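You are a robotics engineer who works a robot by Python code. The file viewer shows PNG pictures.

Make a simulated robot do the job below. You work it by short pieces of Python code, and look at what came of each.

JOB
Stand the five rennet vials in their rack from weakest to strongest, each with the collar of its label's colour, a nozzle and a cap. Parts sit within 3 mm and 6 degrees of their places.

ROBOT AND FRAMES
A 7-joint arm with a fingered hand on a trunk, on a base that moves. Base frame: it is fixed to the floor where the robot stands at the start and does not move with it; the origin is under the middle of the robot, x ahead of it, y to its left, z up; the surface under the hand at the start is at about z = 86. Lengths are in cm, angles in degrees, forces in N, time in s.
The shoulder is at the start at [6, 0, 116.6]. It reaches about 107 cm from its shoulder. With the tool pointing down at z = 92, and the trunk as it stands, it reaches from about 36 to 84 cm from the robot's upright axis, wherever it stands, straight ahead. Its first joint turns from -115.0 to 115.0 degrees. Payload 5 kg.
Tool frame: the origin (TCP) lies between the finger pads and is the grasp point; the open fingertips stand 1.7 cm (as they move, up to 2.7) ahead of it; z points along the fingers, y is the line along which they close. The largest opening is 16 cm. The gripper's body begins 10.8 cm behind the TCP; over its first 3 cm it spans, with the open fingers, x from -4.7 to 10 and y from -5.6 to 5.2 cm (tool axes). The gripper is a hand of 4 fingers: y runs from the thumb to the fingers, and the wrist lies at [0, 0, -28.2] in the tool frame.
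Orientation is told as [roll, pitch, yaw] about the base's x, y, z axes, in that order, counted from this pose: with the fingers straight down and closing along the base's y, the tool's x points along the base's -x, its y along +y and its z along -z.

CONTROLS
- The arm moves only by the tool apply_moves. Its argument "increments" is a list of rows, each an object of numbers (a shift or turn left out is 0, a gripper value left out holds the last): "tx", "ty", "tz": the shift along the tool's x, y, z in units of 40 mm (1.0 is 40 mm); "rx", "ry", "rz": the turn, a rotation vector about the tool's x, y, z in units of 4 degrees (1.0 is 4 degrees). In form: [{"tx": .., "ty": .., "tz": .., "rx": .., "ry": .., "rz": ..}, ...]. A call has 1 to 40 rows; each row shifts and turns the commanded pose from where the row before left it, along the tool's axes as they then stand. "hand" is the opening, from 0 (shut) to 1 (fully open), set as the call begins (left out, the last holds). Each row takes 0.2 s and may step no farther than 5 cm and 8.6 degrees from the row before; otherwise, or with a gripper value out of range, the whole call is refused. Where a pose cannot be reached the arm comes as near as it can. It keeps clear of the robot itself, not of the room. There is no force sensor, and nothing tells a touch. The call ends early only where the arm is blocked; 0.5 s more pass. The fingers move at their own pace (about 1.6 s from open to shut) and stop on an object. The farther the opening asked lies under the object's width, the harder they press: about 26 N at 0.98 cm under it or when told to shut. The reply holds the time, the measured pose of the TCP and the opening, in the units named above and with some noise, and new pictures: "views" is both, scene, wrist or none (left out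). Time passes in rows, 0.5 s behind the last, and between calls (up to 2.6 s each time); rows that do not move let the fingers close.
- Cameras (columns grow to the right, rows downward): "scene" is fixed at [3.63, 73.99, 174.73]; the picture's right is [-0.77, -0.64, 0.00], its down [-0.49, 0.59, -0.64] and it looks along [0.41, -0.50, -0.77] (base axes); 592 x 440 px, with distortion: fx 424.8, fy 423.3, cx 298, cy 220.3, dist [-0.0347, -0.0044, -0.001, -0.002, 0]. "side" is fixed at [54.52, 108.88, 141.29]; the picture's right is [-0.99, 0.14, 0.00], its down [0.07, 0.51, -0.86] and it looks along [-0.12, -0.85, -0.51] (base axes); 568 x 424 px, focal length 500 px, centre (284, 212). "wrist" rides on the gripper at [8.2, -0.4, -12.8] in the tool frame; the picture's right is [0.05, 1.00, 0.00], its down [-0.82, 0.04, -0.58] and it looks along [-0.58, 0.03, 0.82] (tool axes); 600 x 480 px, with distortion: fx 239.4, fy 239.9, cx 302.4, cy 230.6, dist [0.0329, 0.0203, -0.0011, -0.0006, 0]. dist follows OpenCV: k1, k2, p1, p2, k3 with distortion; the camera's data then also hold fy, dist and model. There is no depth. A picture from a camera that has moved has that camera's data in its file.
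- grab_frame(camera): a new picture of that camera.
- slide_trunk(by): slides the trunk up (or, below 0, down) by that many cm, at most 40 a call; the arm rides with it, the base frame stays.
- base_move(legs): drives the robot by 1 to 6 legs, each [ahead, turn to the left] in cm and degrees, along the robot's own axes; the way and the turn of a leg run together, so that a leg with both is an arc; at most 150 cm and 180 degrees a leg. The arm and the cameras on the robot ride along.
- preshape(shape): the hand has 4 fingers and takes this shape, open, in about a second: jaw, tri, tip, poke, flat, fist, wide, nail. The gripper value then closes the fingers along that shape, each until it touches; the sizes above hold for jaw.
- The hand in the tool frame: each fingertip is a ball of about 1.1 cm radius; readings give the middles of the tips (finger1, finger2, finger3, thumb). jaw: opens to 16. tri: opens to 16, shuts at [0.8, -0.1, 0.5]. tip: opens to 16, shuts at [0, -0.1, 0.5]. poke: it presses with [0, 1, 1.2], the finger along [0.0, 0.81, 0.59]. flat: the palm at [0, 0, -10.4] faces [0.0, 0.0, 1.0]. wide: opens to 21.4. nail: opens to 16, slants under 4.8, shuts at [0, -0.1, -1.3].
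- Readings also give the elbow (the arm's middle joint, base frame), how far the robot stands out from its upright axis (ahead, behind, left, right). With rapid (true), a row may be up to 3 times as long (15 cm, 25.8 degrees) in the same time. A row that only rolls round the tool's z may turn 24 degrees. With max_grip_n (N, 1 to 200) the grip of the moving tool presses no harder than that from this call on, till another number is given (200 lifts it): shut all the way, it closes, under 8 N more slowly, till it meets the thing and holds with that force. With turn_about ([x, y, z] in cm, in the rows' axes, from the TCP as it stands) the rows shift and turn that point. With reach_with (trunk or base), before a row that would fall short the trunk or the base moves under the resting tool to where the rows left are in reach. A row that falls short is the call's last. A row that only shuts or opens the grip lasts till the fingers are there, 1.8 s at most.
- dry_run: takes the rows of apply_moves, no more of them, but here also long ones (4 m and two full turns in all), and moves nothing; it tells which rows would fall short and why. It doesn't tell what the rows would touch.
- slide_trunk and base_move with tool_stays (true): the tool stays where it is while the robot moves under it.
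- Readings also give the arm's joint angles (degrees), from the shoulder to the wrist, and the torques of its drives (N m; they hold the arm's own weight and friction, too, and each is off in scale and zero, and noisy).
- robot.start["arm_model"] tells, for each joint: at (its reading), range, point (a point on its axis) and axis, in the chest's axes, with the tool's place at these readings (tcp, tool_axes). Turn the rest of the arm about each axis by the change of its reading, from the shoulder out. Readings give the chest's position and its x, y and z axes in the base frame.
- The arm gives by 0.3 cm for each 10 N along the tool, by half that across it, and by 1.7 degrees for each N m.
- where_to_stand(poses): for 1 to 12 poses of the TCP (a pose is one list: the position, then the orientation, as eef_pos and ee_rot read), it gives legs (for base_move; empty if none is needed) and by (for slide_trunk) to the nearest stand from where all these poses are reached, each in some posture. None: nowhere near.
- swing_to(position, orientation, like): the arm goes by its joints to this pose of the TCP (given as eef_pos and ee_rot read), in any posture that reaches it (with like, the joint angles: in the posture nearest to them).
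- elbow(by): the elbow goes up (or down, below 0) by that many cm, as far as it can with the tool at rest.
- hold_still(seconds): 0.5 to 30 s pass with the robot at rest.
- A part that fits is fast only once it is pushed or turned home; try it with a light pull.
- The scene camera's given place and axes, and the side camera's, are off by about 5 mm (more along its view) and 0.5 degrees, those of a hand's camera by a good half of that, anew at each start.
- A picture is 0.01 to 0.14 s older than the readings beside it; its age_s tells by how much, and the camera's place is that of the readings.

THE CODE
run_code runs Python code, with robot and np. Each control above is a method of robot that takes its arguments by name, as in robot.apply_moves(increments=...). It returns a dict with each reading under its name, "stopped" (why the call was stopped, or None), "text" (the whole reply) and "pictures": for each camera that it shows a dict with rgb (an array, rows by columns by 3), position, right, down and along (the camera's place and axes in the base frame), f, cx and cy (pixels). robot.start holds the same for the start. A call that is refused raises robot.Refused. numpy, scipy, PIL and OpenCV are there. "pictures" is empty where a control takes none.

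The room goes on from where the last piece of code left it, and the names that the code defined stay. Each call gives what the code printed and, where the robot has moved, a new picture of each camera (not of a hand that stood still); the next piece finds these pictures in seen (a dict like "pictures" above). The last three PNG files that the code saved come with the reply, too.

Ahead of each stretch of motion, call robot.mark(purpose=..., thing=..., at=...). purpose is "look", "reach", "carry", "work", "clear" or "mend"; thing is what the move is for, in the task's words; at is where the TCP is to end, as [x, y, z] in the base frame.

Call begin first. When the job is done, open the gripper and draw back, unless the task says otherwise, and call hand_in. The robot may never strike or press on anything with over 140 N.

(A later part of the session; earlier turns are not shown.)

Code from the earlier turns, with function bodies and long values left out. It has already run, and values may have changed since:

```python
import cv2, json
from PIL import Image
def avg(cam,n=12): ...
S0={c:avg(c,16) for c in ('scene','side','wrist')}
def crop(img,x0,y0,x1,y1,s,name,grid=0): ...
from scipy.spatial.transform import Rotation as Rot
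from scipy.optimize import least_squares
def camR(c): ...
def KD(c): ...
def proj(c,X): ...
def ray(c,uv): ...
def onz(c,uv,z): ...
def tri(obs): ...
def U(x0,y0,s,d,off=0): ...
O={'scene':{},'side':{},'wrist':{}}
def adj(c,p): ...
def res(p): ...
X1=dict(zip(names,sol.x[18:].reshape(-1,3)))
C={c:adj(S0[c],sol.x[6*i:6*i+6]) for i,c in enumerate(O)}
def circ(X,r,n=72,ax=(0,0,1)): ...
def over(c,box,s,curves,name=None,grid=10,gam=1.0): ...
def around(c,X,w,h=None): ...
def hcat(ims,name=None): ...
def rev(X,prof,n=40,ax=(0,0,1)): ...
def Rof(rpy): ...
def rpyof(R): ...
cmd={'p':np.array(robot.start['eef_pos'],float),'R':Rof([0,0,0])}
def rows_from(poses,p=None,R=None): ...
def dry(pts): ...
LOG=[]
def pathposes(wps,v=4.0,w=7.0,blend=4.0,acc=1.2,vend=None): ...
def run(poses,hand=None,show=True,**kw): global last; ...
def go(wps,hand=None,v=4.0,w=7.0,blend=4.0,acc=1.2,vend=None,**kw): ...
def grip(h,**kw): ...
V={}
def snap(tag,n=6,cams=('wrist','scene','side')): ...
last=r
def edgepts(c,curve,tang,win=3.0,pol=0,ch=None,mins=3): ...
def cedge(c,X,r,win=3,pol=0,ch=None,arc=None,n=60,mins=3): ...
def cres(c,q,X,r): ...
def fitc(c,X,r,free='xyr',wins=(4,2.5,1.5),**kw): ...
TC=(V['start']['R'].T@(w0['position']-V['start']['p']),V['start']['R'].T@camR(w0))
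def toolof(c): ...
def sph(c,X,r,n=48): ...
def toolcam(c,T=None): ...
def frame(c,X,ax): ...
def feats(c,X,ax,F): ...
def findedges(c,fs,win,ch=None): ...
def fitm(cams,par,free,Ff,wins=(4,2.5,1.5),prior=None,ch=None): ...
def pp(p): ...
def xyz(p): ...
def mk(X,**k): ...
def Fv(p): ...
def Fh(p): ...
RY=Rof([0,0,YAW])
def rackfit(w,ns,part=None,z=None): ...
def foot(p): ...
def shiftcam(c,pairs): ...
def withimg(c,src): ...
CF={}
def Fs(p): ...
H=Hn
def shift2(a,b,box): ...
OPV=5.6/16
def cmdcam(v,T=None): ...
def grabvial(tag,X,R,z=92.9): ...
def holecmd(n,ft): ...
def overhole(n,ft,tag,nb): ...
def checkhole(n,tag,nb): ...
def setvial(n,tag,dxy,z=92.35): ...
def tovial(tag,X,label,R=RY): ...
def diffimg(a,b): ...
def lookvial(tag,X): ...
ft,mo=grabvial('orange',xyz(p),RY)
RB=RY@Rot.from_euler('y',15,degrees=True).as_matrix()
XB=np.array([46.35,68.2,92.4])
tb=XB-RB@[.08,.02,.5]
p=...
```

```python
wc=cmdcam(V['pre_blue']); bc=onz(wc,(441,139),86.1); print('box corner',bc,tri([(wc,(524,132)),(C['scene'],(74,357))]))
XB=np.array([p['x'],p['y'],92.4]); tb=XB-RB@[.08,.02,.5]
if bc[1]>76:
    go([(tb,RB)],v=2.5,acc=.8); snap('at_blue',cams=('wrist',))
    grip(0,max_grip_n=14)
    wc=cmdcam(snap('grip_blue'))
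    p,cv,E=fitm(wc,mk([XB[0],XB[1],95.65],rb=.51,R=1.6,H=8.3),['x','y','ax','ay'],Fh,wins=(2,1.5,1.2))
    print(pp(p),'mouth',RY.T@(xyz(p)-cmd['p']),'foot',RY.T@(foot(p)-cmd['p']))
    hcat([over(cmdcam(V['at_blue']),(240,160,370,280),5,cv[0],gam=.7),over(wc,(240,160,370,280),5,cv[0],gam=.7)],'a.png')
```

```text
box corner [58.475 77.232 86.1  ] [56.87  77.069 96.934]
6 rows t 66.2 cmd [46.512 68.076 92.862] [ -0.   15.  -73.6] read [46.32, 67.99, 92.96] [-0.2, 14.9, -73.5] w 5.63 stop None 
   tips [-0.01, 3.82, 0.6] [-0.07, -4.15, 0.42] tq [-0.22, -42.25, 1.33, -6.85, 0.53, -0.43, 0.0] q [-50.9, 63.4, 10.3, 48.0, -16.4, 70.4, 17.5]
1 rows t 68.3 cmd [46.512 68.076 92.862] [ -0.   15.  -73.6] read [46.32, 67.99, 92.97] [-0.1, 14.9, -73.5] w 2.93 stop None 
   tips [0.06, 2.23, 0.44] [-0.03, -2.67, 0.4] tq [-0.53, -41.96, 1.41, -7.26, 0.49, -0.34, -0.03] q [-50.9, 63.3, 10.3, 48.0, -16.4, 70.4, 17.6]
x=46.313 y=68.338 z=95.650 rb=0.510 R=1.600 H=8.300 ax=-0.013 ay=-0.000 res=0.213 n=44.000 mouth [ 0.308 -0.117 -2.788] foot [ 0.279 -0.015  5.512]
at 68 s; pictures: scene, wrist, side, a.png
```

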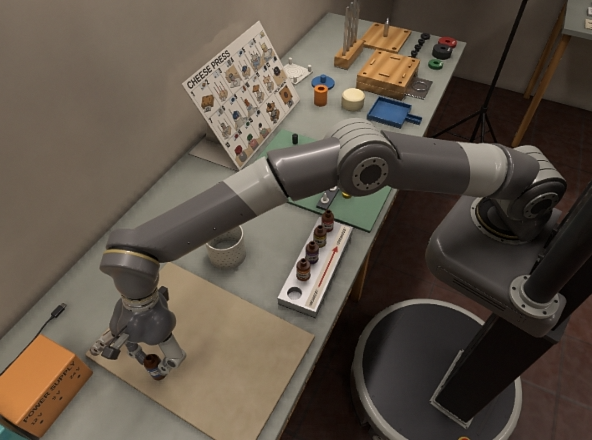

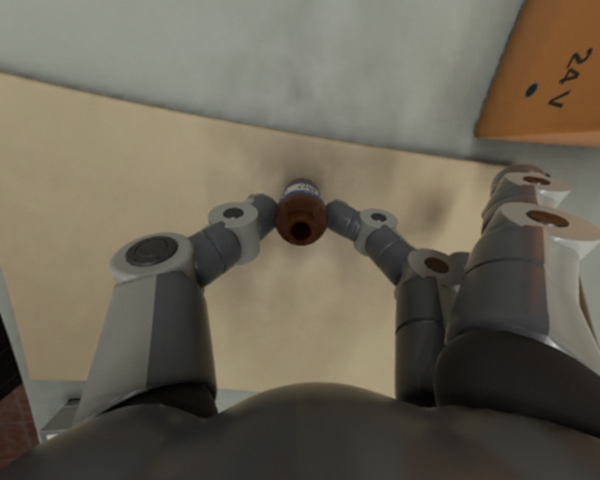

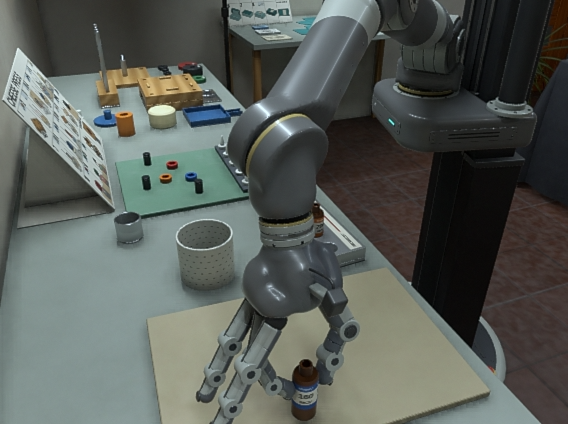

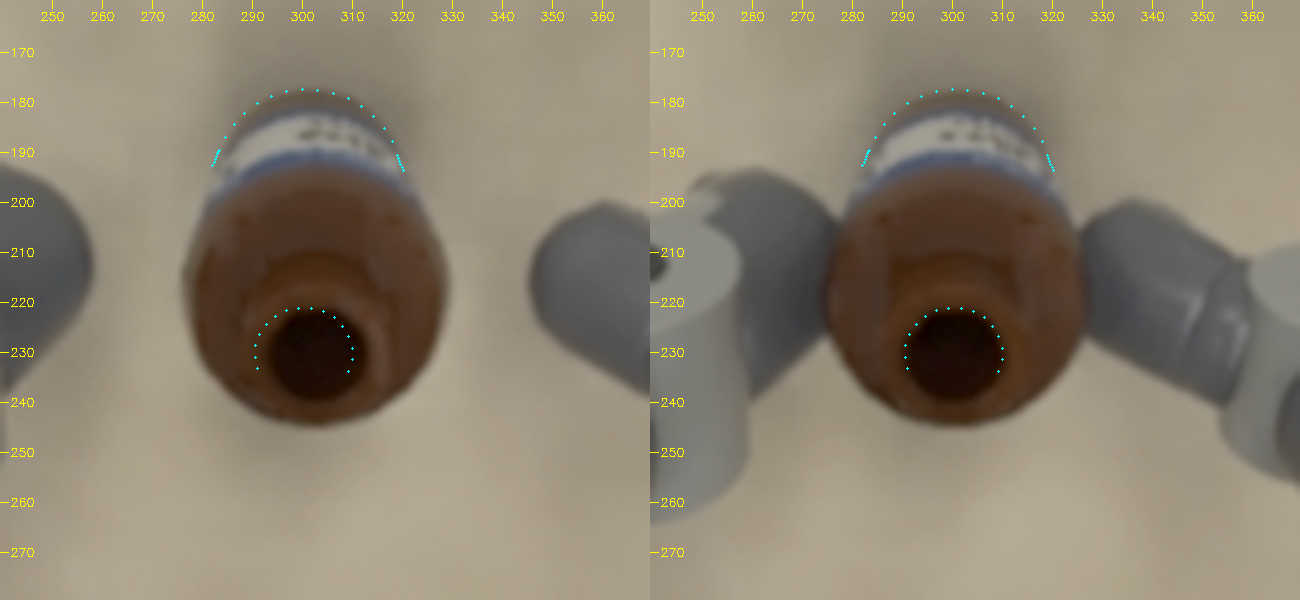

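```python
ft=RY.T@(foot(p)-cmd['p'])
robot.mark(purpose="carry",thing="blue rennet vial (160) to the weakest hole",at=[36.3,35.8,92.3])
t=(H['h1']-RY@(ft+[.02,0,0]))*[1,1,0]
go([(cmd['p']+[0,0,5.7],RB),(t+[0,0,98.6],RB),(t+[0,0,95.05],RB)],blend=[3,3],vend=.7)
v=snap('over_h1'); wc=cmdcam(v)
print('in hand',shift2(V['grip_blue']['wrist'],wc,(287,183,316,200)),shift2(V['grip_blue']['wrist'],wc,(286,215,316,243)))
hcat([over(wc,(260,150,350,270),7,[circ(H['h1'],1.73,30)],gam=.7),over(withimg(CF['side'],v['side']),around(CF['side'],H['h1']+[0,0,3],25,35),12,[circ(H['h1'],1.73,30)],gam=.7)],'a.png');
```

```text
15 rows t 71.8 cmd [36.309 35.705 95.05 ] [ -0.   15.  -73.6] read [36.12, 35.77, 95.14] [-0.1, 15.0, -73.5] w 2.92 stop None 
   tips [0.06, 2.23, 0.44] [-0.03, -2.67, 0.4] tq [-1.2, -22.07, 0.62, -4.71, 0.33, -0.16, 0.02] q [-25.7, 20.7, 17.9, 123.8, 5.3, 35.8, 4.4]
in hand (array([ 0.15, -0.23]), 0.98) (array([-0.21,  0.02]), 0.88)
at 72 s; pictures: scene, wrist, side, a.png
```

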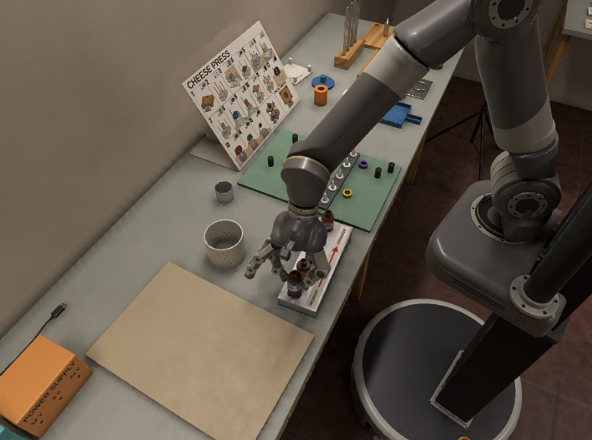

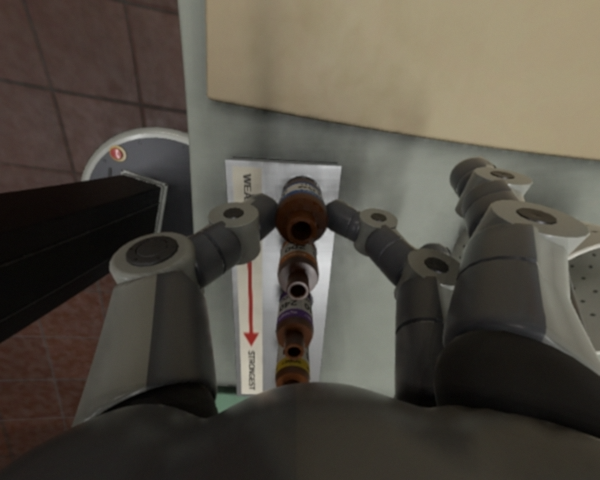

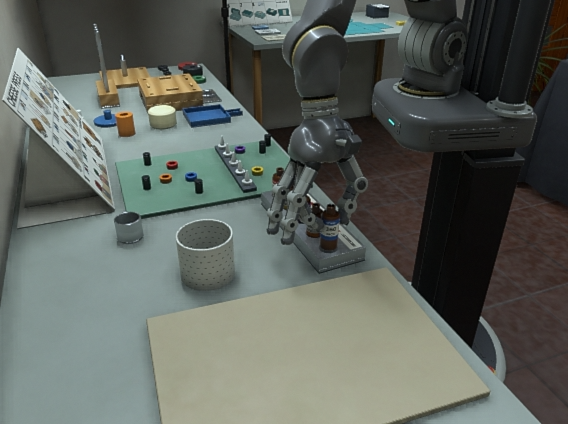

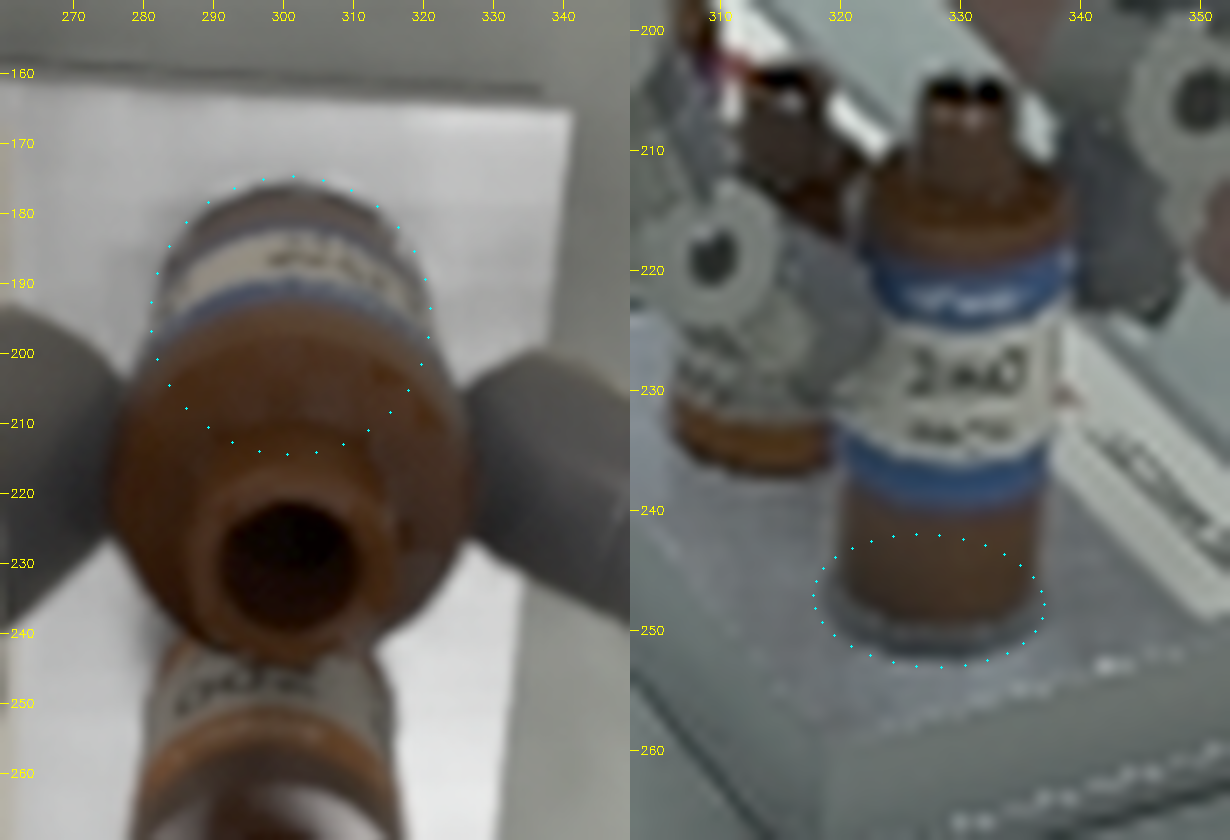

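```python
p1=cmd['p']+RY@[-.02,.07,0]
go([(p1+[0,0,-.25],RB),(np.r_[p1[:2],92.3],RB)],v=.8,acc=.4,vend=.25,blend=.15)
v=snap('down_h1');wc=cmdcam(v)
print('in hand',shift2(V['over_h1']['wrist'],wc,(287,186,316,200)),shift2(V['over_h1']['wrist'],wc,(286,215,316,243)))
hcat([over(wc,(260,150,350,270),7,[],gam=.7),over(withimg(CF['side'],v['side']),around(CF['side'],H['h1']+[0,0,3],25,35),12,[],gam=.7)],'a.png');
```

```text
6 rows t 73.4 cmd [36.382 35.705 92.3  ] [ -0.   15.  -73.6] read [36.21, 35.75, 92.56] [-0.1, 15.0, -73.5] w 2.92 stop None 
   tips [0.06, 2.23, 0.44] [0.01, -2.71, 0.24] tq [-0.88, -21.37, 0.76, -3.03, 0.34, -0.19, 0.03] q [-25.8, 24.0, 17.8, 124.3, 6.3, 31.5, 4.7]
in hand (array([0.3 , 0.46]), 0.97) (array([0.68, 0.48]), 0.94)
at 73 s; pictures: scene, wrist, side, a.png
```

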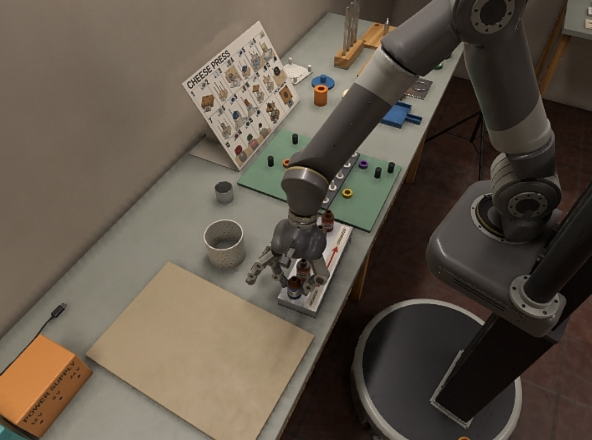

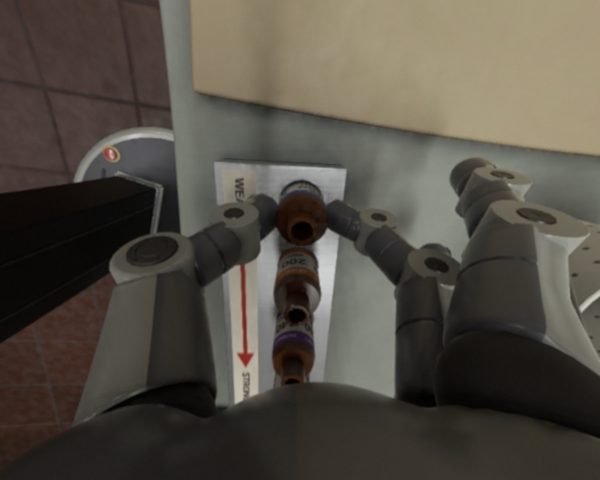

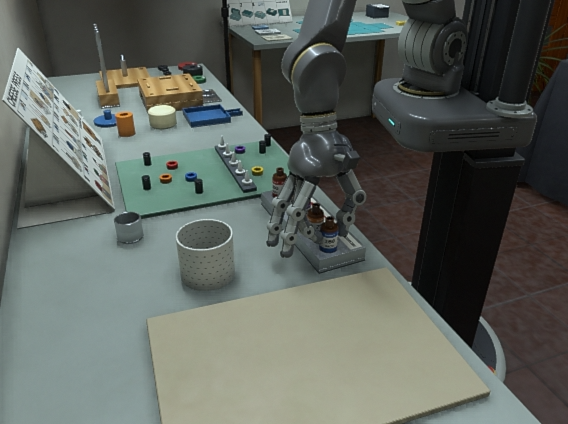

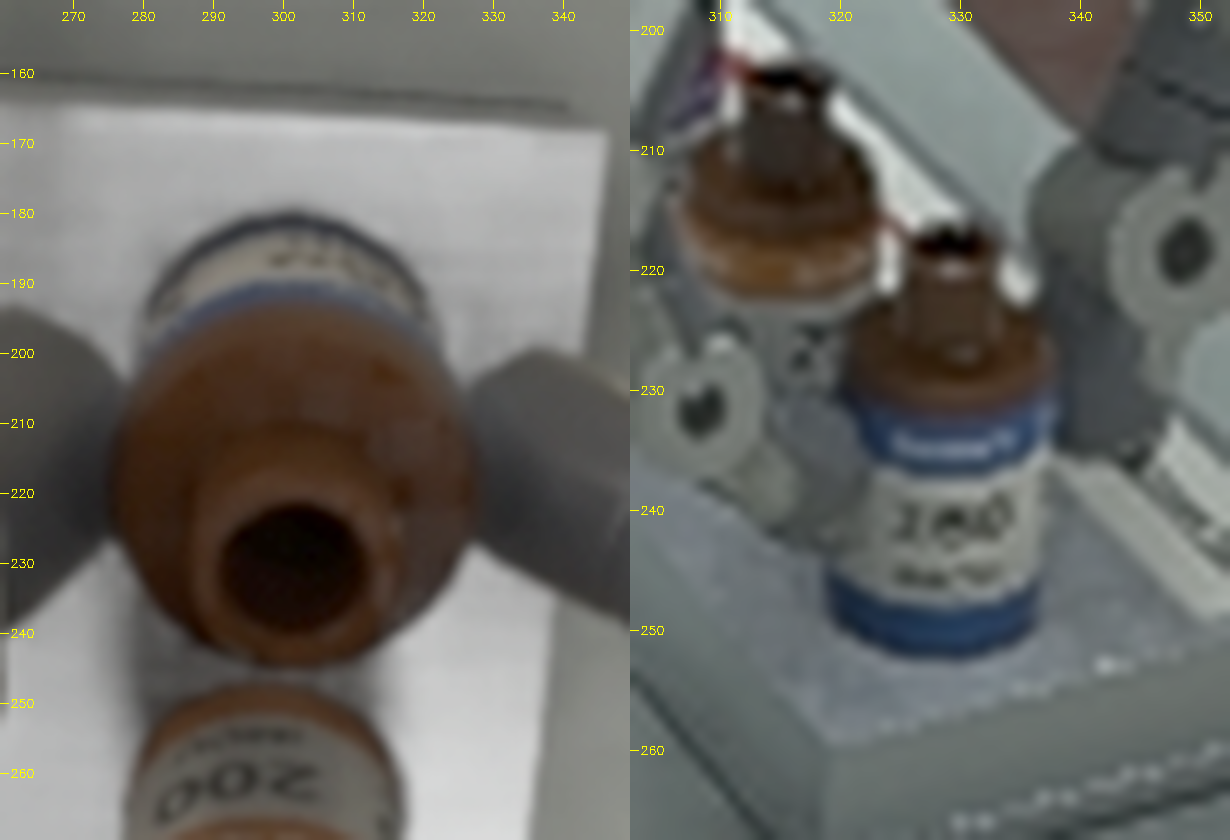

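```python
robot.mark(purpose="clear",thing="blue rennet vial (160)",at=[36.4,35.7,99])
grip(4.6/16); snap('rel_h1'); print(last['fingertips'])
def meancam(v,T=None):
    T=T or TC; tp,tR=toolof(v['wrist']); p=(tp+v['p']+v['cp'])/3; R=Rot.from_matrix(np.array([tR,v['R'],v['cR']])).mean().as_matrix()
    d=dict(v['wrist']); d['position']=p+R@T[0]; d['right'],d['down'],d['along']=(R@T[1]).T; d['tp']=p; d['tR']=R; return d
OBJ={n:(H[n].copy(),1.73,1) for n in H}
for n in X1:
    if n.startswith('c_'): OBJ[n]=(X1[n]+[0,.15,-.1],1.37,0)
    if n[0]=='n': OBJ['f'+n[1]]=(X1[n]+[0,.15,-2.55],1.12,-1)
OB=[];tiles=[]
for t in V:
    if t in('pre_purple0',): pass
    c=meancam(V[t])
    for n,(X,r,pol) in OBJ.items():
        q=(X-c['position'])@camR(c)
        if q[2]<5 or np.linalg.norm(q[:2])/q[2]>1.4: continue
        uv=proj(c,X)[0]
        if not(12<uv[0]<588 and 12<uv[1]<372): continue
        kw={}
        if n.startswith('c_'):
            kw=dict(ch={'c_red':(1,-1,0),'c_orange':(1,-.5,-.3),'c_yellow':(1,0,-.6),'c_blue':(-.3,-.5,1),'c_purple':(.4,-.8,.8)}[n]);pol=-1
        try: Xf,rf,e_,e=fitc(c,X,r,pol=pol,wins=(3.5,2,1.3),mins=4,**kw)
        except Exception: continue
        good=np.mean(np.abs(cres(c,e_,Xf,rf))<.45)*len(e_)/60
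        if good>.72 and abs(rf/r-1)<.08 and np.linalg.norm(Xf-X)<.6:
            OB.append((t,n,proj(c,Xf)[0],rf,good))
print(len(OB))
for n in OBJ: print(n,[(t,round(r,2)) for t,m,uv,r,g in OB if m==n])
```

```text
1 rows t 74.9 cmd [36.382 35.705 92.3  ] [ -0.   15.  -73.6] read [36.16, 35.74, 92.3] [-0.1, 15.0, -73.5] w 4.69 stop None 
   tips [0.07, 3.39, 0.6] [-0.01, -3.62, 0.42] tq [-0.43, -22.59, 1.02, -4.02, 0.37, -0.17, -0.02] q [-25.9, 24.1, 17.8, 124.3, 6.3, 31.3, 4.8]
[[2.98, 12.38, -1.41], [0.07, 3.39, 0.6], [-2.96, 11.99, -1.14], [-0.01, -3.62, 0.42]]
90
h5 [('rack0', np.float64(1.73))]
h4 [('rack0', np.float64(1.74)), ('over_h5', np.float64(1.74)), ('in_h5', np.float64(1.74)), ('down_h5', np.float64(1.73)), ('rel_h5', np.float64(1.74))]
h3 [('rack0', np.float64(1.74)), ('over_h4', np.float64(1.74)), ('down_h4', np.float64(1.74)), ('rel_h4', np.float64(1.74)), ('pre_purple', np.float64(1.66)), ('pre_purple0', np.float64(1.65))]
h2 [('rack0', np.float64(1.73)), ('pre_purple', np.float64(1.67)), ('pre_purple0', np.float64(1.66)), ('at_purple', np.float64(1.68)), ('grip_purple', np.float64(1.67)), ('over_h3', np.float64(1.74)), ('down_h3', np.float64(1.74)), ('rel_h3', np.float64(1.74)), ('pre_orange', np.float64(1.67)), ('at_orange', np.float64(1.69)), ('grip_orange', np.float64(1.68))]
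h1 [('rack0', np.float64(1.74)), ('pre_purple', np.float64(1.67)), ('pre_purple0', np.float64(1.67)), ('at_purple', np.float64(1.68)), ('grip_purple', np.float64(1.68)), ('pre_orange', np.float64(1.7)), ('at_orange', np.float64(1.69)), ('grip_orange', np.float64(1.7)), ('over_h2', np.float64(1.74)), ('down_h2', np.float64(1.73)), ('rel_h2', np.float64(1.73))]
c_red [('start', np.float64(1.47))]
c_orange [('start', np.float64(1.45))]
c_blue [('start', np.float64(1.42))]
c_purple [('start', np.float64(1.36))]
c_yellow [('start', np.float64(1.39)), ('rack0', np.float64(1.41)), ('over_h5', np.float64(1.42)), ('in_h5', np.float64(1.42)), ('down_h5', np.float64(1.41)), ('rel_h5', np.float64(1.42)), ('over_h4', np.float64(1.43)), ('down_h4', np.float64(1.43)), ('rel_h4', np.float64(1.43)), ('over_h3', np.float64(1.43)), ('down_h3', np.float64(1.42)), ('rel_h3', np.float64(1.41)), ('over_h2', np.float64(1.4))]
f1 [('start', np.float64(1.15))]
f2 [('start', np.float64(1.16)), ('rack0', np.float64(1.16)), ('down_h5', np.float64(1.21)), ('over_h4', np.float64(1.17))]
f3 [('start', np.float64(1.16)), ('rack0', np.float64(1.17)), ('over_h5', np.float64(1.17)), ('in_h5', np.float64(1.18)), ('down_h5', np.float64(1.16)), ('rel_h5', np.float64(1.17)), ('over_h4', np.float64(1.17)), ('over_h3', np.float64(1.19))]
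f4 [('start', np.float64(1.15)), ('rack0', np.float64(1.16)), ('over_h5', np.float64(1.18)), ('in_h5', np.float64(1.17)), ('down_h5', np.float64(1.17)), ('rel_h5', np.float64(1.17)), ('over_h4', np.float64(1.17)), ('down_h4', np.float64(1.17)), ('rel_h4', np.float64(1.17)), ('over_h3', np.float64(1.18)), ('over_h2', np.float64(1.2))]
f5 [('start', np.float64(1.16)), ('rack0', np.float64(1.18)), ('over_h5', np.float64(1.17)), ('in_h5', np.float64(1.16)), ('down_h5', np.float64(1.16)), ('rel_h5', np.float64(1.17)), ('over_h4', np.float64(1.17)), ('down_h4', np.float64(1.17)), ('rel_h4', np.float64(1.17)), ('over_h3', np.float64(1.18)), ('down_h3', np.float64(1.17)), ('rel_h3', np.float64(1.17)), ('over_h2', np.float64(1.18)), ('down_h2', np.float64(1.18)), ('rel_h2', np.float64(1.17))]
at 75 s; pictures: scene, wrist, side
```

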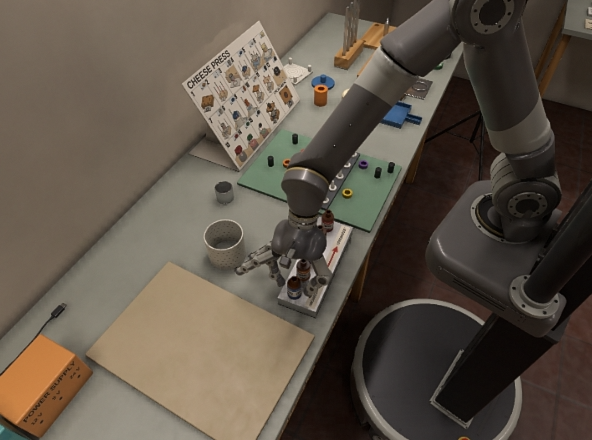

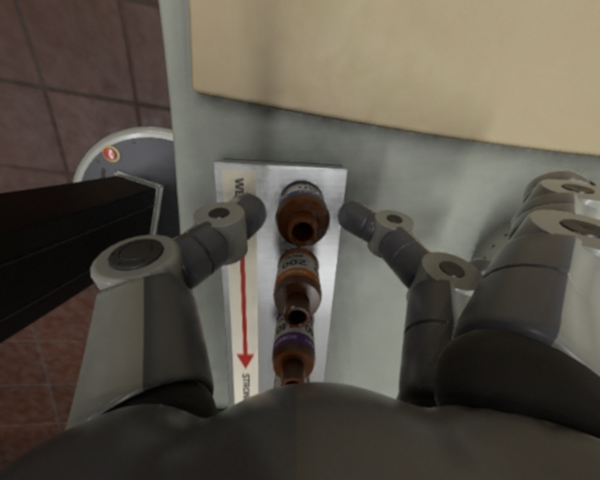

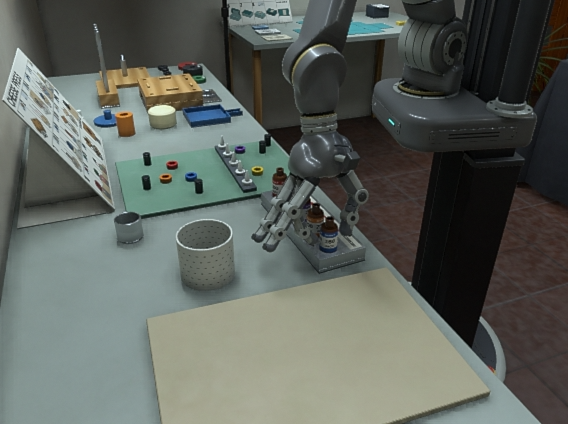

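```python
VM={'m_red':([39.25,66.55,95.65],['pre_red','at_red']),'m_blue':([46.35,68.2,95.65],['pre_red','at_red','pre_yellow','at_yellow','pre_purple','pre_blue','at_blue']),'m_yellow':([47.65,60.7,95.65],['pre_red','at_red','pre_yellow','at_yellow']),'m_orange':([30.8,47.1,95.65],['pre_purple0','pre_purple','pre_orange','at_orange']),'m_purple2':([36.1,59.13,95.65],['pre_purple','at_purple'])}
def darkcentre(c,X,rad=.5):
    uv=proj(c,X)[0]; k=rad*c['f']/((X-c['position'])@c['along']); g=cv2.GaussianBlur(c['rgb'][...,0].astype(np.float32),(0,0),max(k*.5,1))
    x0,y0=int(uv[0]-k*.9),int(uv[1]-k*.9); s=g[y0:y0+int(1.8*k)+2,x0:x0+int(1.8*k)+2]; iy,ix=np.unravel_index(s.argmin(),s.shape); return np.array([x0+ix,y0+iy],float)
OB2=[];tl=[]
for n,(X,ts) in VM.items():
    X=np.array(X)
    for t in ts:
        c=meancam(V[t]); Xi=onz(c,darkcentre(c,X),95.65)
        Xf,rf,e_,e=fitc(c,Xi,.5,pol=1,wins=(1.8,1.2,1.0),ch=(1,0,0)); print(n,t,Xf,round(rf,3),round(e,2),len(e_))
        if e<.25 and len(e_)>40 and abs(rf-.52)<.05: OB2.append((t,n,proj(c,Xf)[0],rf,1))
# fingertips
FO=[]
for t in('pre_yellow','pre_orange','at_orange','pre_blue','at_blue','pre_purple','rel_h1'):
    tc=toolcam(V[t]['wrist'])
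    for i,r,a0 in((1,1.1,180),(3,1.3,0)):
        X=V[t]['tips'][i]; uv=proj(tc,X)[0]; cur=sph(tc,X,r,72); pr=proj(tc,cur)-uv; ang=np.degrees(np.arctan2(pr[:,1],pr[:,0]))
        lo,hi=(-190,-110) if i==1 else (-80,45)
        if i==1: ang=np.where(ang>0,ang-360,ang); lo,hi=-235,-125
        m=(ang>lo)&(ang<hi); tg=np.roll(cur,-1,0)-np.roll(cur,1,0); tg/=np.linalg.norm(tg,axis=1)[:,None]
        q,ok,st=edgepts(tc,cur[m],tg[m],3.5); d=ray(tc,q[ok]); L=np.linalg.norm(X-tc['position'])
        def f(v):
            cdir=ray(tc,v[:2])[0]; return (np.arcsin(np.linalg.norm(np.cross(d,cdir),axis=1))-np.arcsin(v[2]/L))*240
        s=least_squares(f,[uv[0],uv[1],r],loss='soft_l1',f_scale=.2); print(t,i,X,s.x[:2]-uv,round(s.x[2],3),np.round(np.median(np.abs(s.fun)),2))
        FO.append((i,X,s.x[:2],s.x[2]))
```

```text
m_red pre_red [39.145 66.538 95.65 ] 0.493 0.17 60
m_red at_red [39.099 66.571 95.65 ] 0.525 0.38 60
m_blue pre_red [46.365 68.156 95.65 ] 0.478 0.05 38
m_blue at_red [46.369 68.222 95.65 ] 0.489 0.13 44
m_blue pre_yellow [46.444 68.626 95.65 ] 0.519 0.16 23
m_blue at_yellow [46.544 68.658 95.65 ] 0.506 0.25 18
m_blue pre_purple [46.388 68.313 95.65 ] 0.51 0.16 60
m_blue pre_blue [46.356 68.264 95.65 ] 0.531 0.17 60
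m_blue at_blue [46.311 68.277 95.65 ] 0.527 0.11 60
m_yellow pre_red [47.664 60.613 95.65 ] 0.484 0.06 35
m_yellow at_red [47.714 60.609 95.65 ] 0.486 0.06 42
m_yellow pre_yellow [47.683 60.782 95.65 ] 0.54 0.04 60
m_yellow at_yellow [47.666 60.803 95.65 ] 0.569 0.09 51
m_orange pre_purple0 [30.654 47.014 95.65 ] 0.467 0.1 53
m_orange pre_purple [30.523 46.915 95.65 ] 0.565 0.14 52
m_orange pre_orange [30.738 47.146 95.65 ] 0.538 0.04 60
m_orange at_orange [30.754 47.048 95.65 ] 0.552 0.11 55
m_purple2 pre_purple [36.114 59.192 95.65 ] 0.536 0.03 60
m_purple2 at_purple [36.189 59.096 95.65 ] 0.554 0.08 51
code36:24: RuntimeWarning: invalid value encountered in arcsin
  cdir=ray(tc,v[:2])[0]; return (np.arcsin(np.linalg.norm(np.cross(d,cdir),axis=1))-np.arcsin(v[2]/L))*240
pre_yellow 1 [-0.05  3.8   0.63] [ 1.59  -1.947] 1.02 0.05
pre_yellow 3 [ 0.01 -4.02  0.36] [-0.208 -1.654] 1.242 0.06
pre_orange 1 [0.01 3.8  0.53] [ 1.291 -1.794] 1.011 0.06
pre_orange 3 [ 0.01 -4.12  0.43] [ 0.325 -0.93 ] 1.257 0.07
at_orange 1 [0.01 3.8  0.53] [ 1.727 -1.802] 1.037 0.06
at_orange 3 [ 0.01 -4.12  0.43] [ 0.463 -0.896] 1.253 0.06
pre_blue 1 [-0.01  3.82  0.6 ] [ 1.272 -1.436] 1.009 0.05
pre_blue 3 [-0.07 -4.15  0.42] [ 0.999 -1.835] 1.253 0.05
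at_blue 1 [-0.01  3.82  0.6 ] [ 1.263 -1.501] 1.011 0.06
at_blue 3 [-0.07 -4.15  0.42] [ 1.094 -1.858] 1.248 0.04
pre_purple 1 [0.01 3.83 0.58] [ 1.006 -1.317] 1.009 0.07
pre_purple 3 [ 0.01 -4.02  0.39] [-0.44  -1.265] 1.23 0.04
rel_h1 1 [0.07 3.39 0.6 ] [ 0.899 -0.426] 1.083 0.08
rel_h1 3 [-0.01 -3.62  0.42] [ 0.035 -0.818] 1.283 0.06
at 75 s; pictures: none, as the robot has not moved
```

```python
from scipy.sparse import lil_matrix
def grp(n): return 'h' if n[0]=='h' else 'c' if n.startswith('c_') else 'f' if n[0]=='f' else 'm' if n.startswith('m_') else 'cap' if n.startswith('cap') else 'n' if n[0]=='n' else n.split('_')[0]
def doBA(obs,X0,fixobs):
    ts=sorted({o[0] for o in obs}); ns=sorted(set(X0)&({o[1] for o in obs}|{o[1] for o in fixobs})); gs=sorted({grp(n) for n in ns})
    MC={t:meancam(V[t]) for t in ts}
    x0=np.r_[np.zeros(18+6*len(ts)),np.concatenate([X0[n][:2] for n in ns]),[np.mean([X0[n][2] for n in ns if grp(n)==g]) for g in gs]]
    def unpack(x):
        T=(TC[0]+x[:3],TC[1]@Rot.from_rotvec(np.radians(x[3:6])).as_matrix()); k=18+6*len(ts)
        P={n:np.r_[x[k+2*i:k+2*i+2],x[k+2*len(ns)+gs.index(grp(n))]] for i,n in enumerate(ns)}
        cams={}
        for i,t in enumerate(ts):
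            d=x[18+6*i:24+6*i]; R=Rot.from_rotvec(np.radians(d[3:])).as_matrix()@MC[t]['tR']; c=dict(MC[t]); c['position']=c['tp']+d[:3]+R@T[0]; c['right'],c['down'],c['along']=(R@T[1]).T; cams[t]=c
        return T,P,cams,{'scene':adj(S0['scene'],x[6:12]),'side':adj(S0['side'],x[12:18])}
    byv={t:[o for o in obs if o[0]==t] for t in ts}
    def f(x):
        T,P,cams,fc=unpack(x); r=[x[:6]/np.array([.2,.2,.2,.25,.25,.25]),x[6:18]/np.tile([.35,.35,.6,.35,.35,.35],2),x[18:18+6*len(ts)]/np.tile([.055,.055,.055,.07,.07,.07],len(ts))]
        for t in ts: r.append(((proj(cams[t],[P[o[1]] for o in byv[t]])-np.array([o[2] for o in byv[t]]))/.25).ravel())
        for c in fc:
            oo=[o for o in fixobs if o[0]==c and o[1] in P]; r.append(((proj(fc[c],[P[o[1]] for o in oo])-np.array([o[2] for o in oo]))/.25).ravel())
        tc=toolcam(V['start']['wrist'],T); r.append(((proj(tc,[o[1] for o in FO])-np.array([o[2] for o in FO]))/1.5).ravel())
        return np.concatenate(r)
    s=least_squares(f,x0,loss='soft_l1',max_nfev=25); cov=np.linalg.inv(s.jac.T@s.jac)
    print('cost',s.cost,len(s.fun),'he',s.x[:6],'+-',np.sqrt(np.diag(cov))[:6],'z',dict(zip(gs,np.round(s.x[-len(gs):],2))),np.sqrt(np.diag(cov))[-len(gs):])
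    return unpack(s.x)
XI={n:v[0] for n,v in OBJ.items()}; XI.update({n:np.array(v[0]) for n,v in VM.items()}); XI.update({n:X1[n] for n in X1 if n.startswith('cap') or n[0]=='n'})
fix=[]
for c in('scene','side'):
    for n,uv in O[c].items():
        if n[0]=='h': uv=proj(C[c],fitc(C[c],X1[n],1.7,pol=1,wins=(1.5,1.2,1))[0])[0]
        if n=='v_purple': continue
        fix.append((c,n.replace('v_','m_'),uv))
obs=[o for o in OB+OB2 if not(o[1].startswith('c_') and o[0]=='start')]+[('start',n,uv) for n,uv in O['wrist'].items()]
obs+=[('over_h5',n,np.array([270+u/6-.5,225+v/6-.5])) for n,(u,v) in dict(n5=(422,317),n4=(363,522),n3=(317,688),n1=(246,938)).items()]
T1,P1,cams1,FC=doBA(obs,XI,fix)
for n in P1: print(n,P1[n])
```

```text
cost 54.52397834011115 538 he [-0.222 -0.096  0.088  0.169  0.329 -0.069] +- [0.039 0.033 0.064 0.067 0.076 0.061] z {'c': np.float64(88.44), 'cap': np.float64(90.16), 'f': np.float64(88.98), 'h': np.float64(88.94), 'm': np.float64(95.7), 'n': np.float64(91.55)} [0.084 0.092 0.084 0.075 0.074 0.082]
c_blue [61.397  1.802 88.436]
c_orange [67.211  1.925 88.436]
c_purple [ 49.073 -12.32   88.436]
c_red [66.105 -5.229 88.436]
c_yellow [45.794  0.85  88.436]
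capA [72.227 -7.721 90.159]
capB [71.222  5.016 90.159]
capC [59.509  8.359 90.159]
capD [ 43.296 -11.262  90.159]
capE [ 41.46  -15.675  90.159]
f1 [ 53.665 -13.323  88.983]
f2 [52.426 -8.068 88.983]
f3 [51.183 -2.819 88.983]
f4 [49.963  2.438 88.983]
f5 [48.735  7.705 88.983]
h1 [36.155 35.896 88.936]
h2 [37.696 30.724 88.936]
h3 [39.229 25.587 88.936]
h4 [40.774 20.409 88.936]
h5 [42.322 15.253 88.936]
m_blue [46.324 68.147 95.701]
m_orange [30.752 47.024 95.701]
m_purple2 [36.161 59.095 95.701]
m_red [39.176 66.504 95.701]
m_yellow [47.625 60.671 95.701]
n1 [ 53.62  -13.345  91.546]
n2 [52.436 -8.048 91.546]
n3 [51.183 -2.807 91.546]
n4 [49.954  2.455 91.546]
n5 [48.717  7.708 91.546]
at 75 s; pictures: none, as the robot has not moved
```

```python
def Fc(p): return [('c',p['R'],0,100,260,14,0),('c',p['R'],0,-60,60,10,-1),('c',p['ri'],0,0,345,24,1),('c',p['R'],-p['H'],-70,70,14,1),('l',p['R'],-p['H']+.1,p['R'],-.2,1,4,0),('l',p['R'],-p['H']+.1,p['R'],-.2,-1,4,0)]
cs=[cams1[t] for t in('over_h5','in_h5','rack0')]
p,cv,E=fitm(cs,mk(P1['c_yellow'],R=1.4,ri=.85,H=1.25),['x','y','R','ri','H'],Fc,wins=(1.5,1.2)); print(pp(p))
i1=[over(c,around(c,P1['c_yellow']-[0,0,.5],22),9,cv[i],gam=.6) for i,c in enumerate(cs)]
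i2=[over(c,around(c,P1['f5']+[0,0,.5],22),9,rev(P1['f5'],[(1.15,0),(.52,0),(.22,2.57),(1.15,-.6)],20),gam=.5) for i,c in enumerate(cs)]
Image.fromarray(np.vstack([hcat(i1),hcat(i2)])).save('a.png')
c=cams1['in_h5']; over(c,(300,235,370,330),12,[],'b.png',gam=.5)
tc=toolcam(c,T1)
def onx(c,uv,x): d=ray(c,uv)[0]; return c['position']+d*(x-c['position'][0])/d[0]
print('finger joints',onx(tc,(378,217),1.2),onx(tc,(437,265),1.25),'thumb',onx(tc,(235,213),1.45),onx(tc,(155,252),1.5),'spare',onx(tc,(503,174),4.2),onx(tc,(536,216),4.25))
for cp,cR,r in LOG[-12:]: print(r['width'],r['fingertips'])
```

```text
x=45.802 y=0.832 z=88.436 R=1.387 ri=0.832 H=1.167 res=0.108 n=210.000
finger joints [ 1.2    4.162 -1.409] [ 1.25   5.657 -5.204] thumb [ 1.45  -3.542 -2.096] [ 1.5   -5.89  -5.383] spare [ 4.2    8.833 -2.205] [ 4.25   7.21  -6.009]
5.57 [[2.97, 12.26, -1.33], [0.01, 3.8, 0.53], [-2.96, 12.31, -1.31], [0.01, -4.12, 0.43]]
5.57 [[2.97, 12.26, -1.33], [0.01, 3.8, 0.53], [-2.96, 12.31, -1.31], [0.01, -4.12, 0.43]]
2.85 [[2.95, 10.67, -0.12], [0.03, 2.31, 0.65], [-3.02, 10.71, -0.12], [-0.05, -2.59, 0.3]]
2.82 [[3.07, 10.87, -0.25], [0.03, 2.31, 0.65], [-3.06, 10.9, -0.22], [-0.05, -2.59, 0.3]]
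2.82 [[3.07, 10.87, -0.25], [0.03, 2.31, 0.65], [-3.06, 10.9, -0.22], [-0.05, -2.59, 0.3]]
5.64 [[3.01, 11.86, -0.99], [-0.01, 3.82, 0.6], [-3.02, 11.92, -1.03], [-0.04, -4.03, 0.38]]
5.63 [[3.0, 12.13, -1.34], [-0.01, 3.82, 0.6], [-2.98, 12.2, -1.28], [-0.07, -4.15, 0.42]]
5.63 [[3.0, 12.13, -1.34], [-0.01, 3.82, 0.6], [-2.98, 12.2, -1.28], [-0.07, -4.15, 0.42]]
2.93 [[3.01, 11.28, -0.42], [0.06, 2.23, 0.44], [-3.01, 11.01, -0.24], [-0.03, -2.67, 0.4]]
2.92 [[3.02, 9.42, 0.48], [0.06, 2.23, 0.44], [-3.01, 9.51, 0.36], [-0.03, -2.67, 0.4]]
2.92 [[3.02, 9.42, 0.48], [0.06, 2.23, 0.44], [-3.01, 9.51, 0.36], [0.01, -2.71, 0.24]]
4.69 [[2.98, 12.38, -1.41], [0.07, 3.39, 0.6], [-2.96, 11.99, -1.14], [-0.01, -3.62, 0.42]]
at 75 s; pictures: a.png, b.png
```

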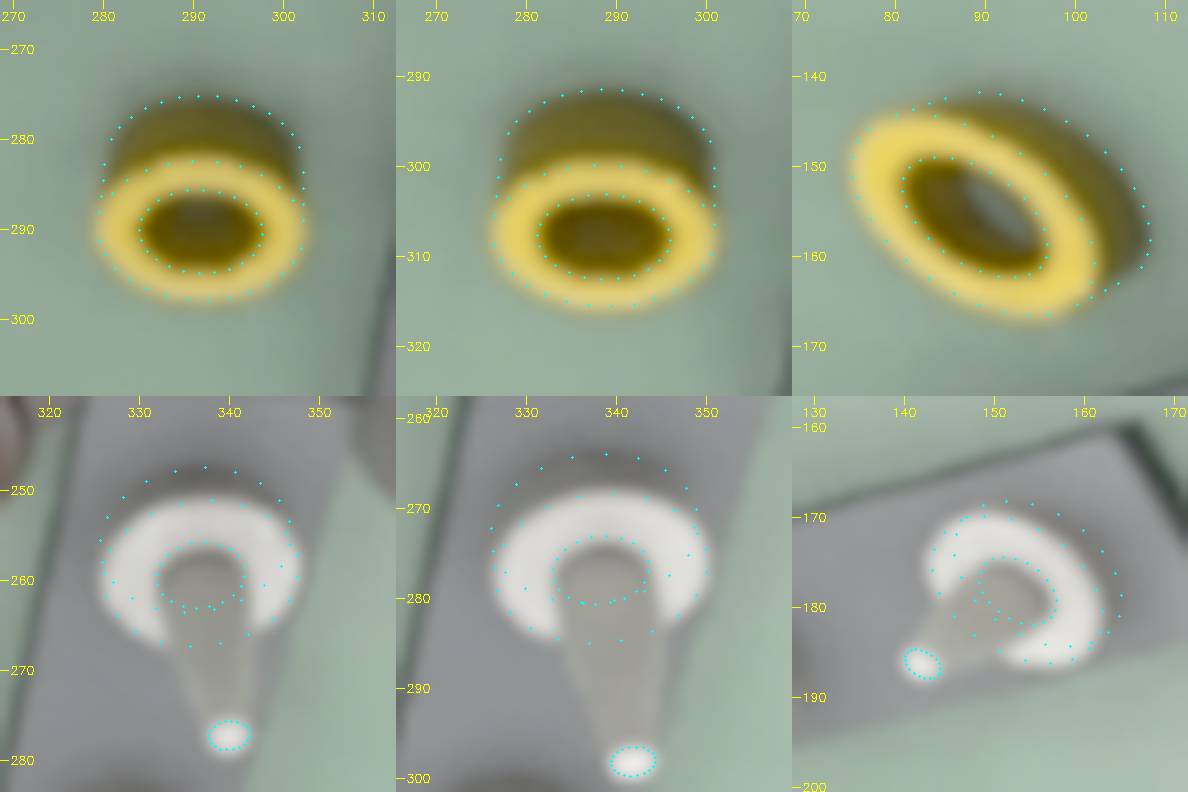

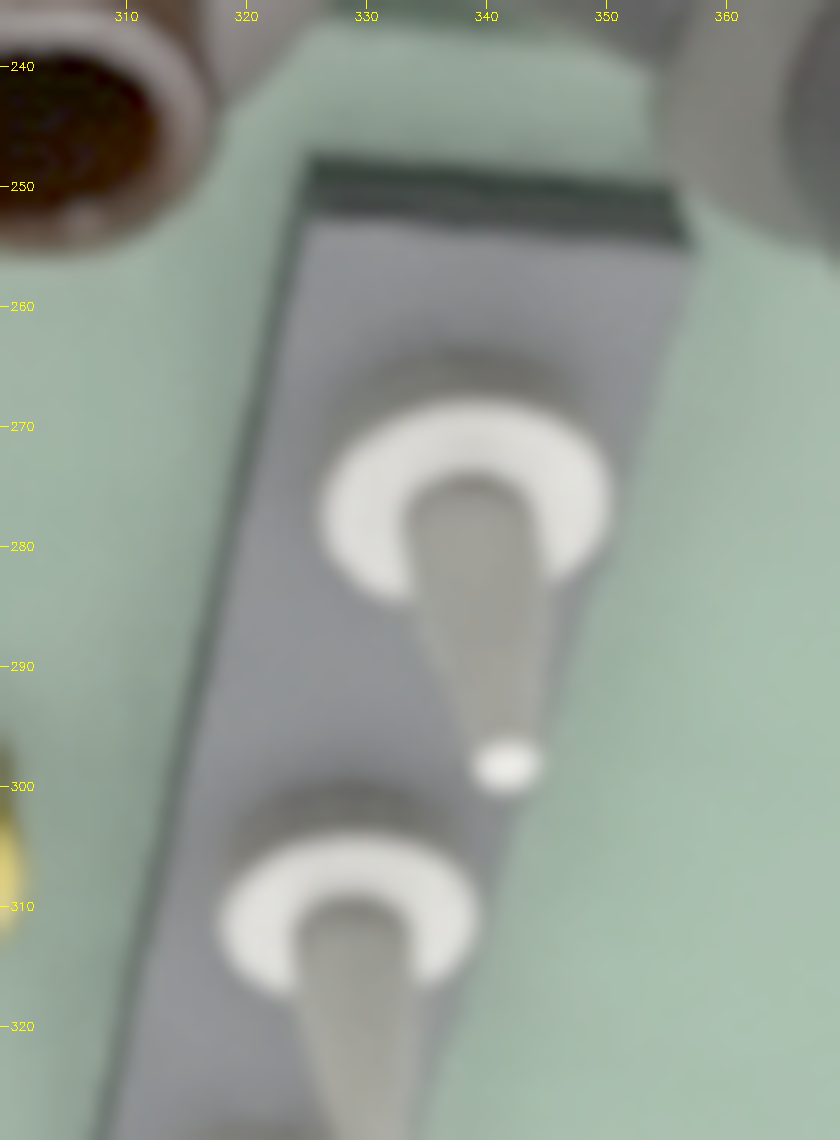

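```python
TC0=TC
def cam(v): return cmdcam(v,T1)
ZM=87.25
# poster foot and other things near the mat
post=[onz(FC['scene'],uv,86.1) for uv in((238,170),(299,101))]; print('poster foot',post)
print('poster top',tri([(FC['scene'],(181,81)),(FC['side'],(2,104))]),tri([(FC['scene'],(260,22)),(FC['side'],(19,48))]))
others={'tray':(onz(FC['scene'],(388,113),87),6.5,88.5),'wax':(onz(FC['scene'],(353,97),89.5),3.5,90.5),'orange':(onz(FC['scene'],(320.5,88),92),2.2,92.5),'cup':(np.array([73,22.6,0]),2.8,90.4),'mould':(np.array([57.9,36.4,0]),4.8,94.4)}
print({k:v[0] for k,v in others.items()})
present={n for n in P1 if grp(n) in('c','cap','f')}
def obstacles(skip):
    ob=[(v[0],v[1],v[2]) for v in others.values()]
    for n in present-{skip}:
        g=grp(n); X=P1[n]
        ob+={'c':[(X,1.4,88.45)],'cap':[(X,.8,90.2)],'f':[(X,1.15,89),(X,.5,90.3),(X,.35,91.6)]}[g]
    for t in np.linspace(-.04,1.04,30): ob.append((P1['f1']+(P1['f5']-P1['f1'])*t,1.55,88.25))
    for n in H: ob+=[(P1[n],1.6,99)]
    for t in np.linspace(-.03,1.03,20):
        for o in(.3,-3): ob.append((P1['h5']+(P1['h1']-P1['h5'])*t+RY@[0,o,0],2.8,89))
    for t in np.linspace(0,1,30): ob.append((post[0]+(post[1]-post[0])*t+[.5,0,0],.5,110))
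    return np.array([[o[0][0],o[0][1],o[1],o[2]] for o in ob])
def handsph(w):
    ch=[[(0,-(w/2+1.3),.4,1.3),(0,-(w/2+2.2),-2.1,1.9),(0,-6.4,-5.4,2)],[(0,w/2+1.1,.6,1.1),(0,w/2+2.8,-1.4,1.5),(0,6.4,-5.2,1.7)]]
    for x in(3,-3): ch+=[[(x,12.4,-1.4,1.1),(x,10.2,-3.1,1.5),(x,7.9,-6.5,1.7)],[(x,10.5,-.05,1.1),(x,8.7,-2.1,1.5),(x,7.2,-6,1.7)]]
    return np.vstack([np.linspace(a,b,4) for c in ch for a,b in zip(c,c[1:])])
def clear(p,R,w,skip):
    S=handsph(w);Pw=p+S[:,:3]@R.T;ob=obstacles(skip)
    dh=np.maximum(np.linalg.norm(Pw[:,None,:2]-ob[None,:,:2],axis=2)-ob[:,2],0); dz=np.maximum(Pw[:,2,None]-ob[:,3],0)
    return (np.hypot(dh,dz)-S[:,3,None]).min()
yaws=np.arange(-180,180,10)
print('yaw      ',' '.join(f'{y:4d}' for y in yaws))
for n in sorted(present):
    z,wd={'c':(ZM+1.7,4.0),'cap':(90.0,3.0),'f':(90.4,3.2)}[grp(n)]
    print(f'{n:9s}',' '.join(f'{clear(np.r_[P1[n][:2],z],Rof([0,0,y]),wd,n):4.1f}' for y in yaws))
```

```text
poster foot [array([77.972, 12.424, 86.1  ]), array([ 86.654, -27.597,  86.1  ])]
poster top [ 92.901  15.086 111.596] [101.069 -24.848 111.948]
{'tray': array([ 57.439, -40.768,  87.   ]), 'wax': array([ 70.391, -37.722,  89.5  ]), 'orange': array([ 80.33 , -31.729,  92.   ]), 'cup': array([73. , 22.6,  0. ]), 'mould': array([57.9, 36.4,  0. ])}
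yaw       -180 -170 -160 -150 -140 -130 -120 -110 -100  -90  -80  -70  -60  -50  -40  -30  -20  -10    0   10   20   30   40   50   60   70   80   90  100  110  120  130  140  150  160  170
c_blue     0.5  0.2  0.1  0.2  0.1  0.1 -0.1  0.2 -0.3 -1.2 -0.5  0.1 -1.1 -1.2  0.4  1.8  1.2  0.5  0.3 -0.2 -0.2  0.2  0.4 -0.3 -0.4 -1.4 -0.4 -0.6 -1.4 -0.7 -0.5 -1.4 -0.4 -0.9  0.3  1.0
c_orange  -0.1 -1.2 -0.3  0.6 -1.1 -0.9  0.4 -0.3 -1.0 -0.9 -0.8 -0.8 -1.3 -1.3 -1.2 -0.4  0.5  0.9  1.0  1.2 -0.0 -1.2 -0.8  0.9 -0.8 -1.2 -0.1 -0.3 -0.2 -0.7 -1.2 -1.3 -1.0 -0.4  0.2  0.7
c_purple   0.7  1.2  1.2  0.6  0.1 -0.3 -0.7 -1.3 -1.5 -1.0 -1.0 -1.0 -1.0 -1.0 -1.5 -1.4 -0.4  0.2 -0.9 -1.1  0.1  0.3 -0.1 -0.5 -0.9 -1.5 -1.7 -1.2 -1.0 -1.0 -1.0 -1.0 -1.4 -1.2 -0.5  0.1
c_red      1.0  1.2  1.7  1.5  0.7  0.2 -0.3 -0.5 -0.1  0.5  1.0  1.6  1.2 -0.4 -1.1  0.4 -0.1 -1.1  0.1  0.2  0.1  0.7  0.5  0.1  0.0 -0.1  0.1 -0.3  0.8  0.1  0.0  0.7  0.6  1.3  1.0  0.9
c_yellow  -0.9 -0.2 -1.4 -0.5  0.0 -1.3 -0.8 -0.8 -1.0 -1.0 -1.2 -1.5 -1.2 -0.9 -0.7 -0.4 -0.1 -0.4 -0.6 -0.5 -0.2 -0.6 -0.5 -0.5 -0.7 -1.0 -1.0 -1.0 -1.4 -1.9 -1.5 -1.0 -0.9 -0.8 -0.7  0.3
capA       3.6  3.1  2.6  2.2  0.4 -1.0 -1.3 -1.5 -1.5 -1.4 -1.5 -1.5 -1.6 -1.4 -1.4 -1.2 -0.3 -0.0  0.6  0.5 -0.0  0.8  0.5  0.5  1.3  1.4  1.5  1.6  1.5  1.6  1.8  2.2  2.8  3.6  4.5  4.0
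capB       0.6  0.5 -0.0  0.4 -1.1 -1.6 -1.6 -1.7 -1.7 -1.7 -1.6 -1.6 -1.7 -1.7 -1.6 -1.5 -0.8  0.7  1.6  1.3  2.1  2.9  1.8  0.2 -0.6  0.7  0.3 -0.6 -0.2 -0.1  0.1  0.3  0.4  0.6  0.6 -0.0
capC       1.7  1.5  1.0  0.5  0.5  0.2 -0.6  0.5  0.4 -0.6  0.5  2.2  3.1  3.3  3.2  2.7  2.3  2.0  1.7  1.6  1.6  1.7  1.9  2.3  0.9 -0.3 -1.1  0.5 -0.4 -1.1  0.1 -0.3 -1.1  0.5 -0.1  1.7
capD      -0.1  0.5  1.1  1.8  1.6  0.4 -1.2 -0.2 -0.0 -1.4 -0.8  0.4 -0.9 -1.2 -0.2 -0.8 -0.6 -0.4 -0.0  0.4  1.0  1.5  1.7  1.3  1.0  0.8  0.7  0.8  1.0  1.3  0.8  0.2 -0.4 -0.7 -0.8 -0.6
capE      -0.0  0.4  1.0  1.5  2.0  2.6  2.4  1.1 -0.1 -0.8  0.7 -0.8 -0.4  0.2 -0.8 -0.7 -0.8 -0.6 -0.1  0.5  1.1  1.8  2.3  2.8  3.2  3.3  2.8  2.3  1.8  1.2  0.7  0.2 -0.2 -0.5 -0.6 -0.4
f1        -0.1 -0.3 -0.3  0.0  0.4  0.5  0.4  0.3  0.3  0.4  0.5  0.7  0.8  0.7  0.6  0.5  0.5 -0.3 -0.9 -0.8 -0.7 -1.1  0.2  0.4 -0.9 -0.5 -0.1 -0.8 -0.7  0.2 -0.2  0.7  0.6  0.5  0.5  0.4
f2        -0.3 -0.8 -0.7 -0.1  0.4  0.5  0.5  0.6  0.7  0.8  0.8  0.8  0.8  0.7  0.6  0.5  0.5 -0.3 -0.9 -0.8 -0.7 -1.1  0.2  0.5  0.5  0.6  0.5 -0.5 -0.1  0.5 -0.3 -0.3  0.5  0.5  0.5  0.4
f3        -0.9 -0.8 -0.7 -1.1  0.2  0.5  0.5  0.6  0.7  0.8  0.8  0.8  0.8  0.5  0.6  0.5  0.5 -0.3 -0.9 -0.8 -0.7 -1.1  0.2  0.5  0.5  0.6  0.7  0.8  0.8  0.4 -0.9  0.0  0.6 -0.8 -0.3 -0.3
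f4        -0.9 -0.8 -0.7 -1.1  0.2  0.5  0.5  0.6  0.6  0.4 -0.6 -0.8  0.3 -0.3 -0.9  0.5  0.5  0.4 -0.3 -0.8 -0.7 -0.1 -0.3 -0.2  0.5  0.6  0.7  0.5  0.3  0.3  0.3  0.4  0.6  0.5  0.5 -0.3
f5        -0.9 -0.8 -0.7 -1.1 -0.1  0.2  0.5 -0.4 -0.9  0.5 -0.1 -0.9  0.1  0.7  0.6  0.5  0.5  0.4 -0.1 -1.2 -1.7 -1.6 -0.2 -1.6 -1.7 -1.3  0.0  0.5  0.8  0.8  0.8  0.7  0.6  0.5  0.5 -0.3
at 75 s; pictures: none, as the robot has not moved
```

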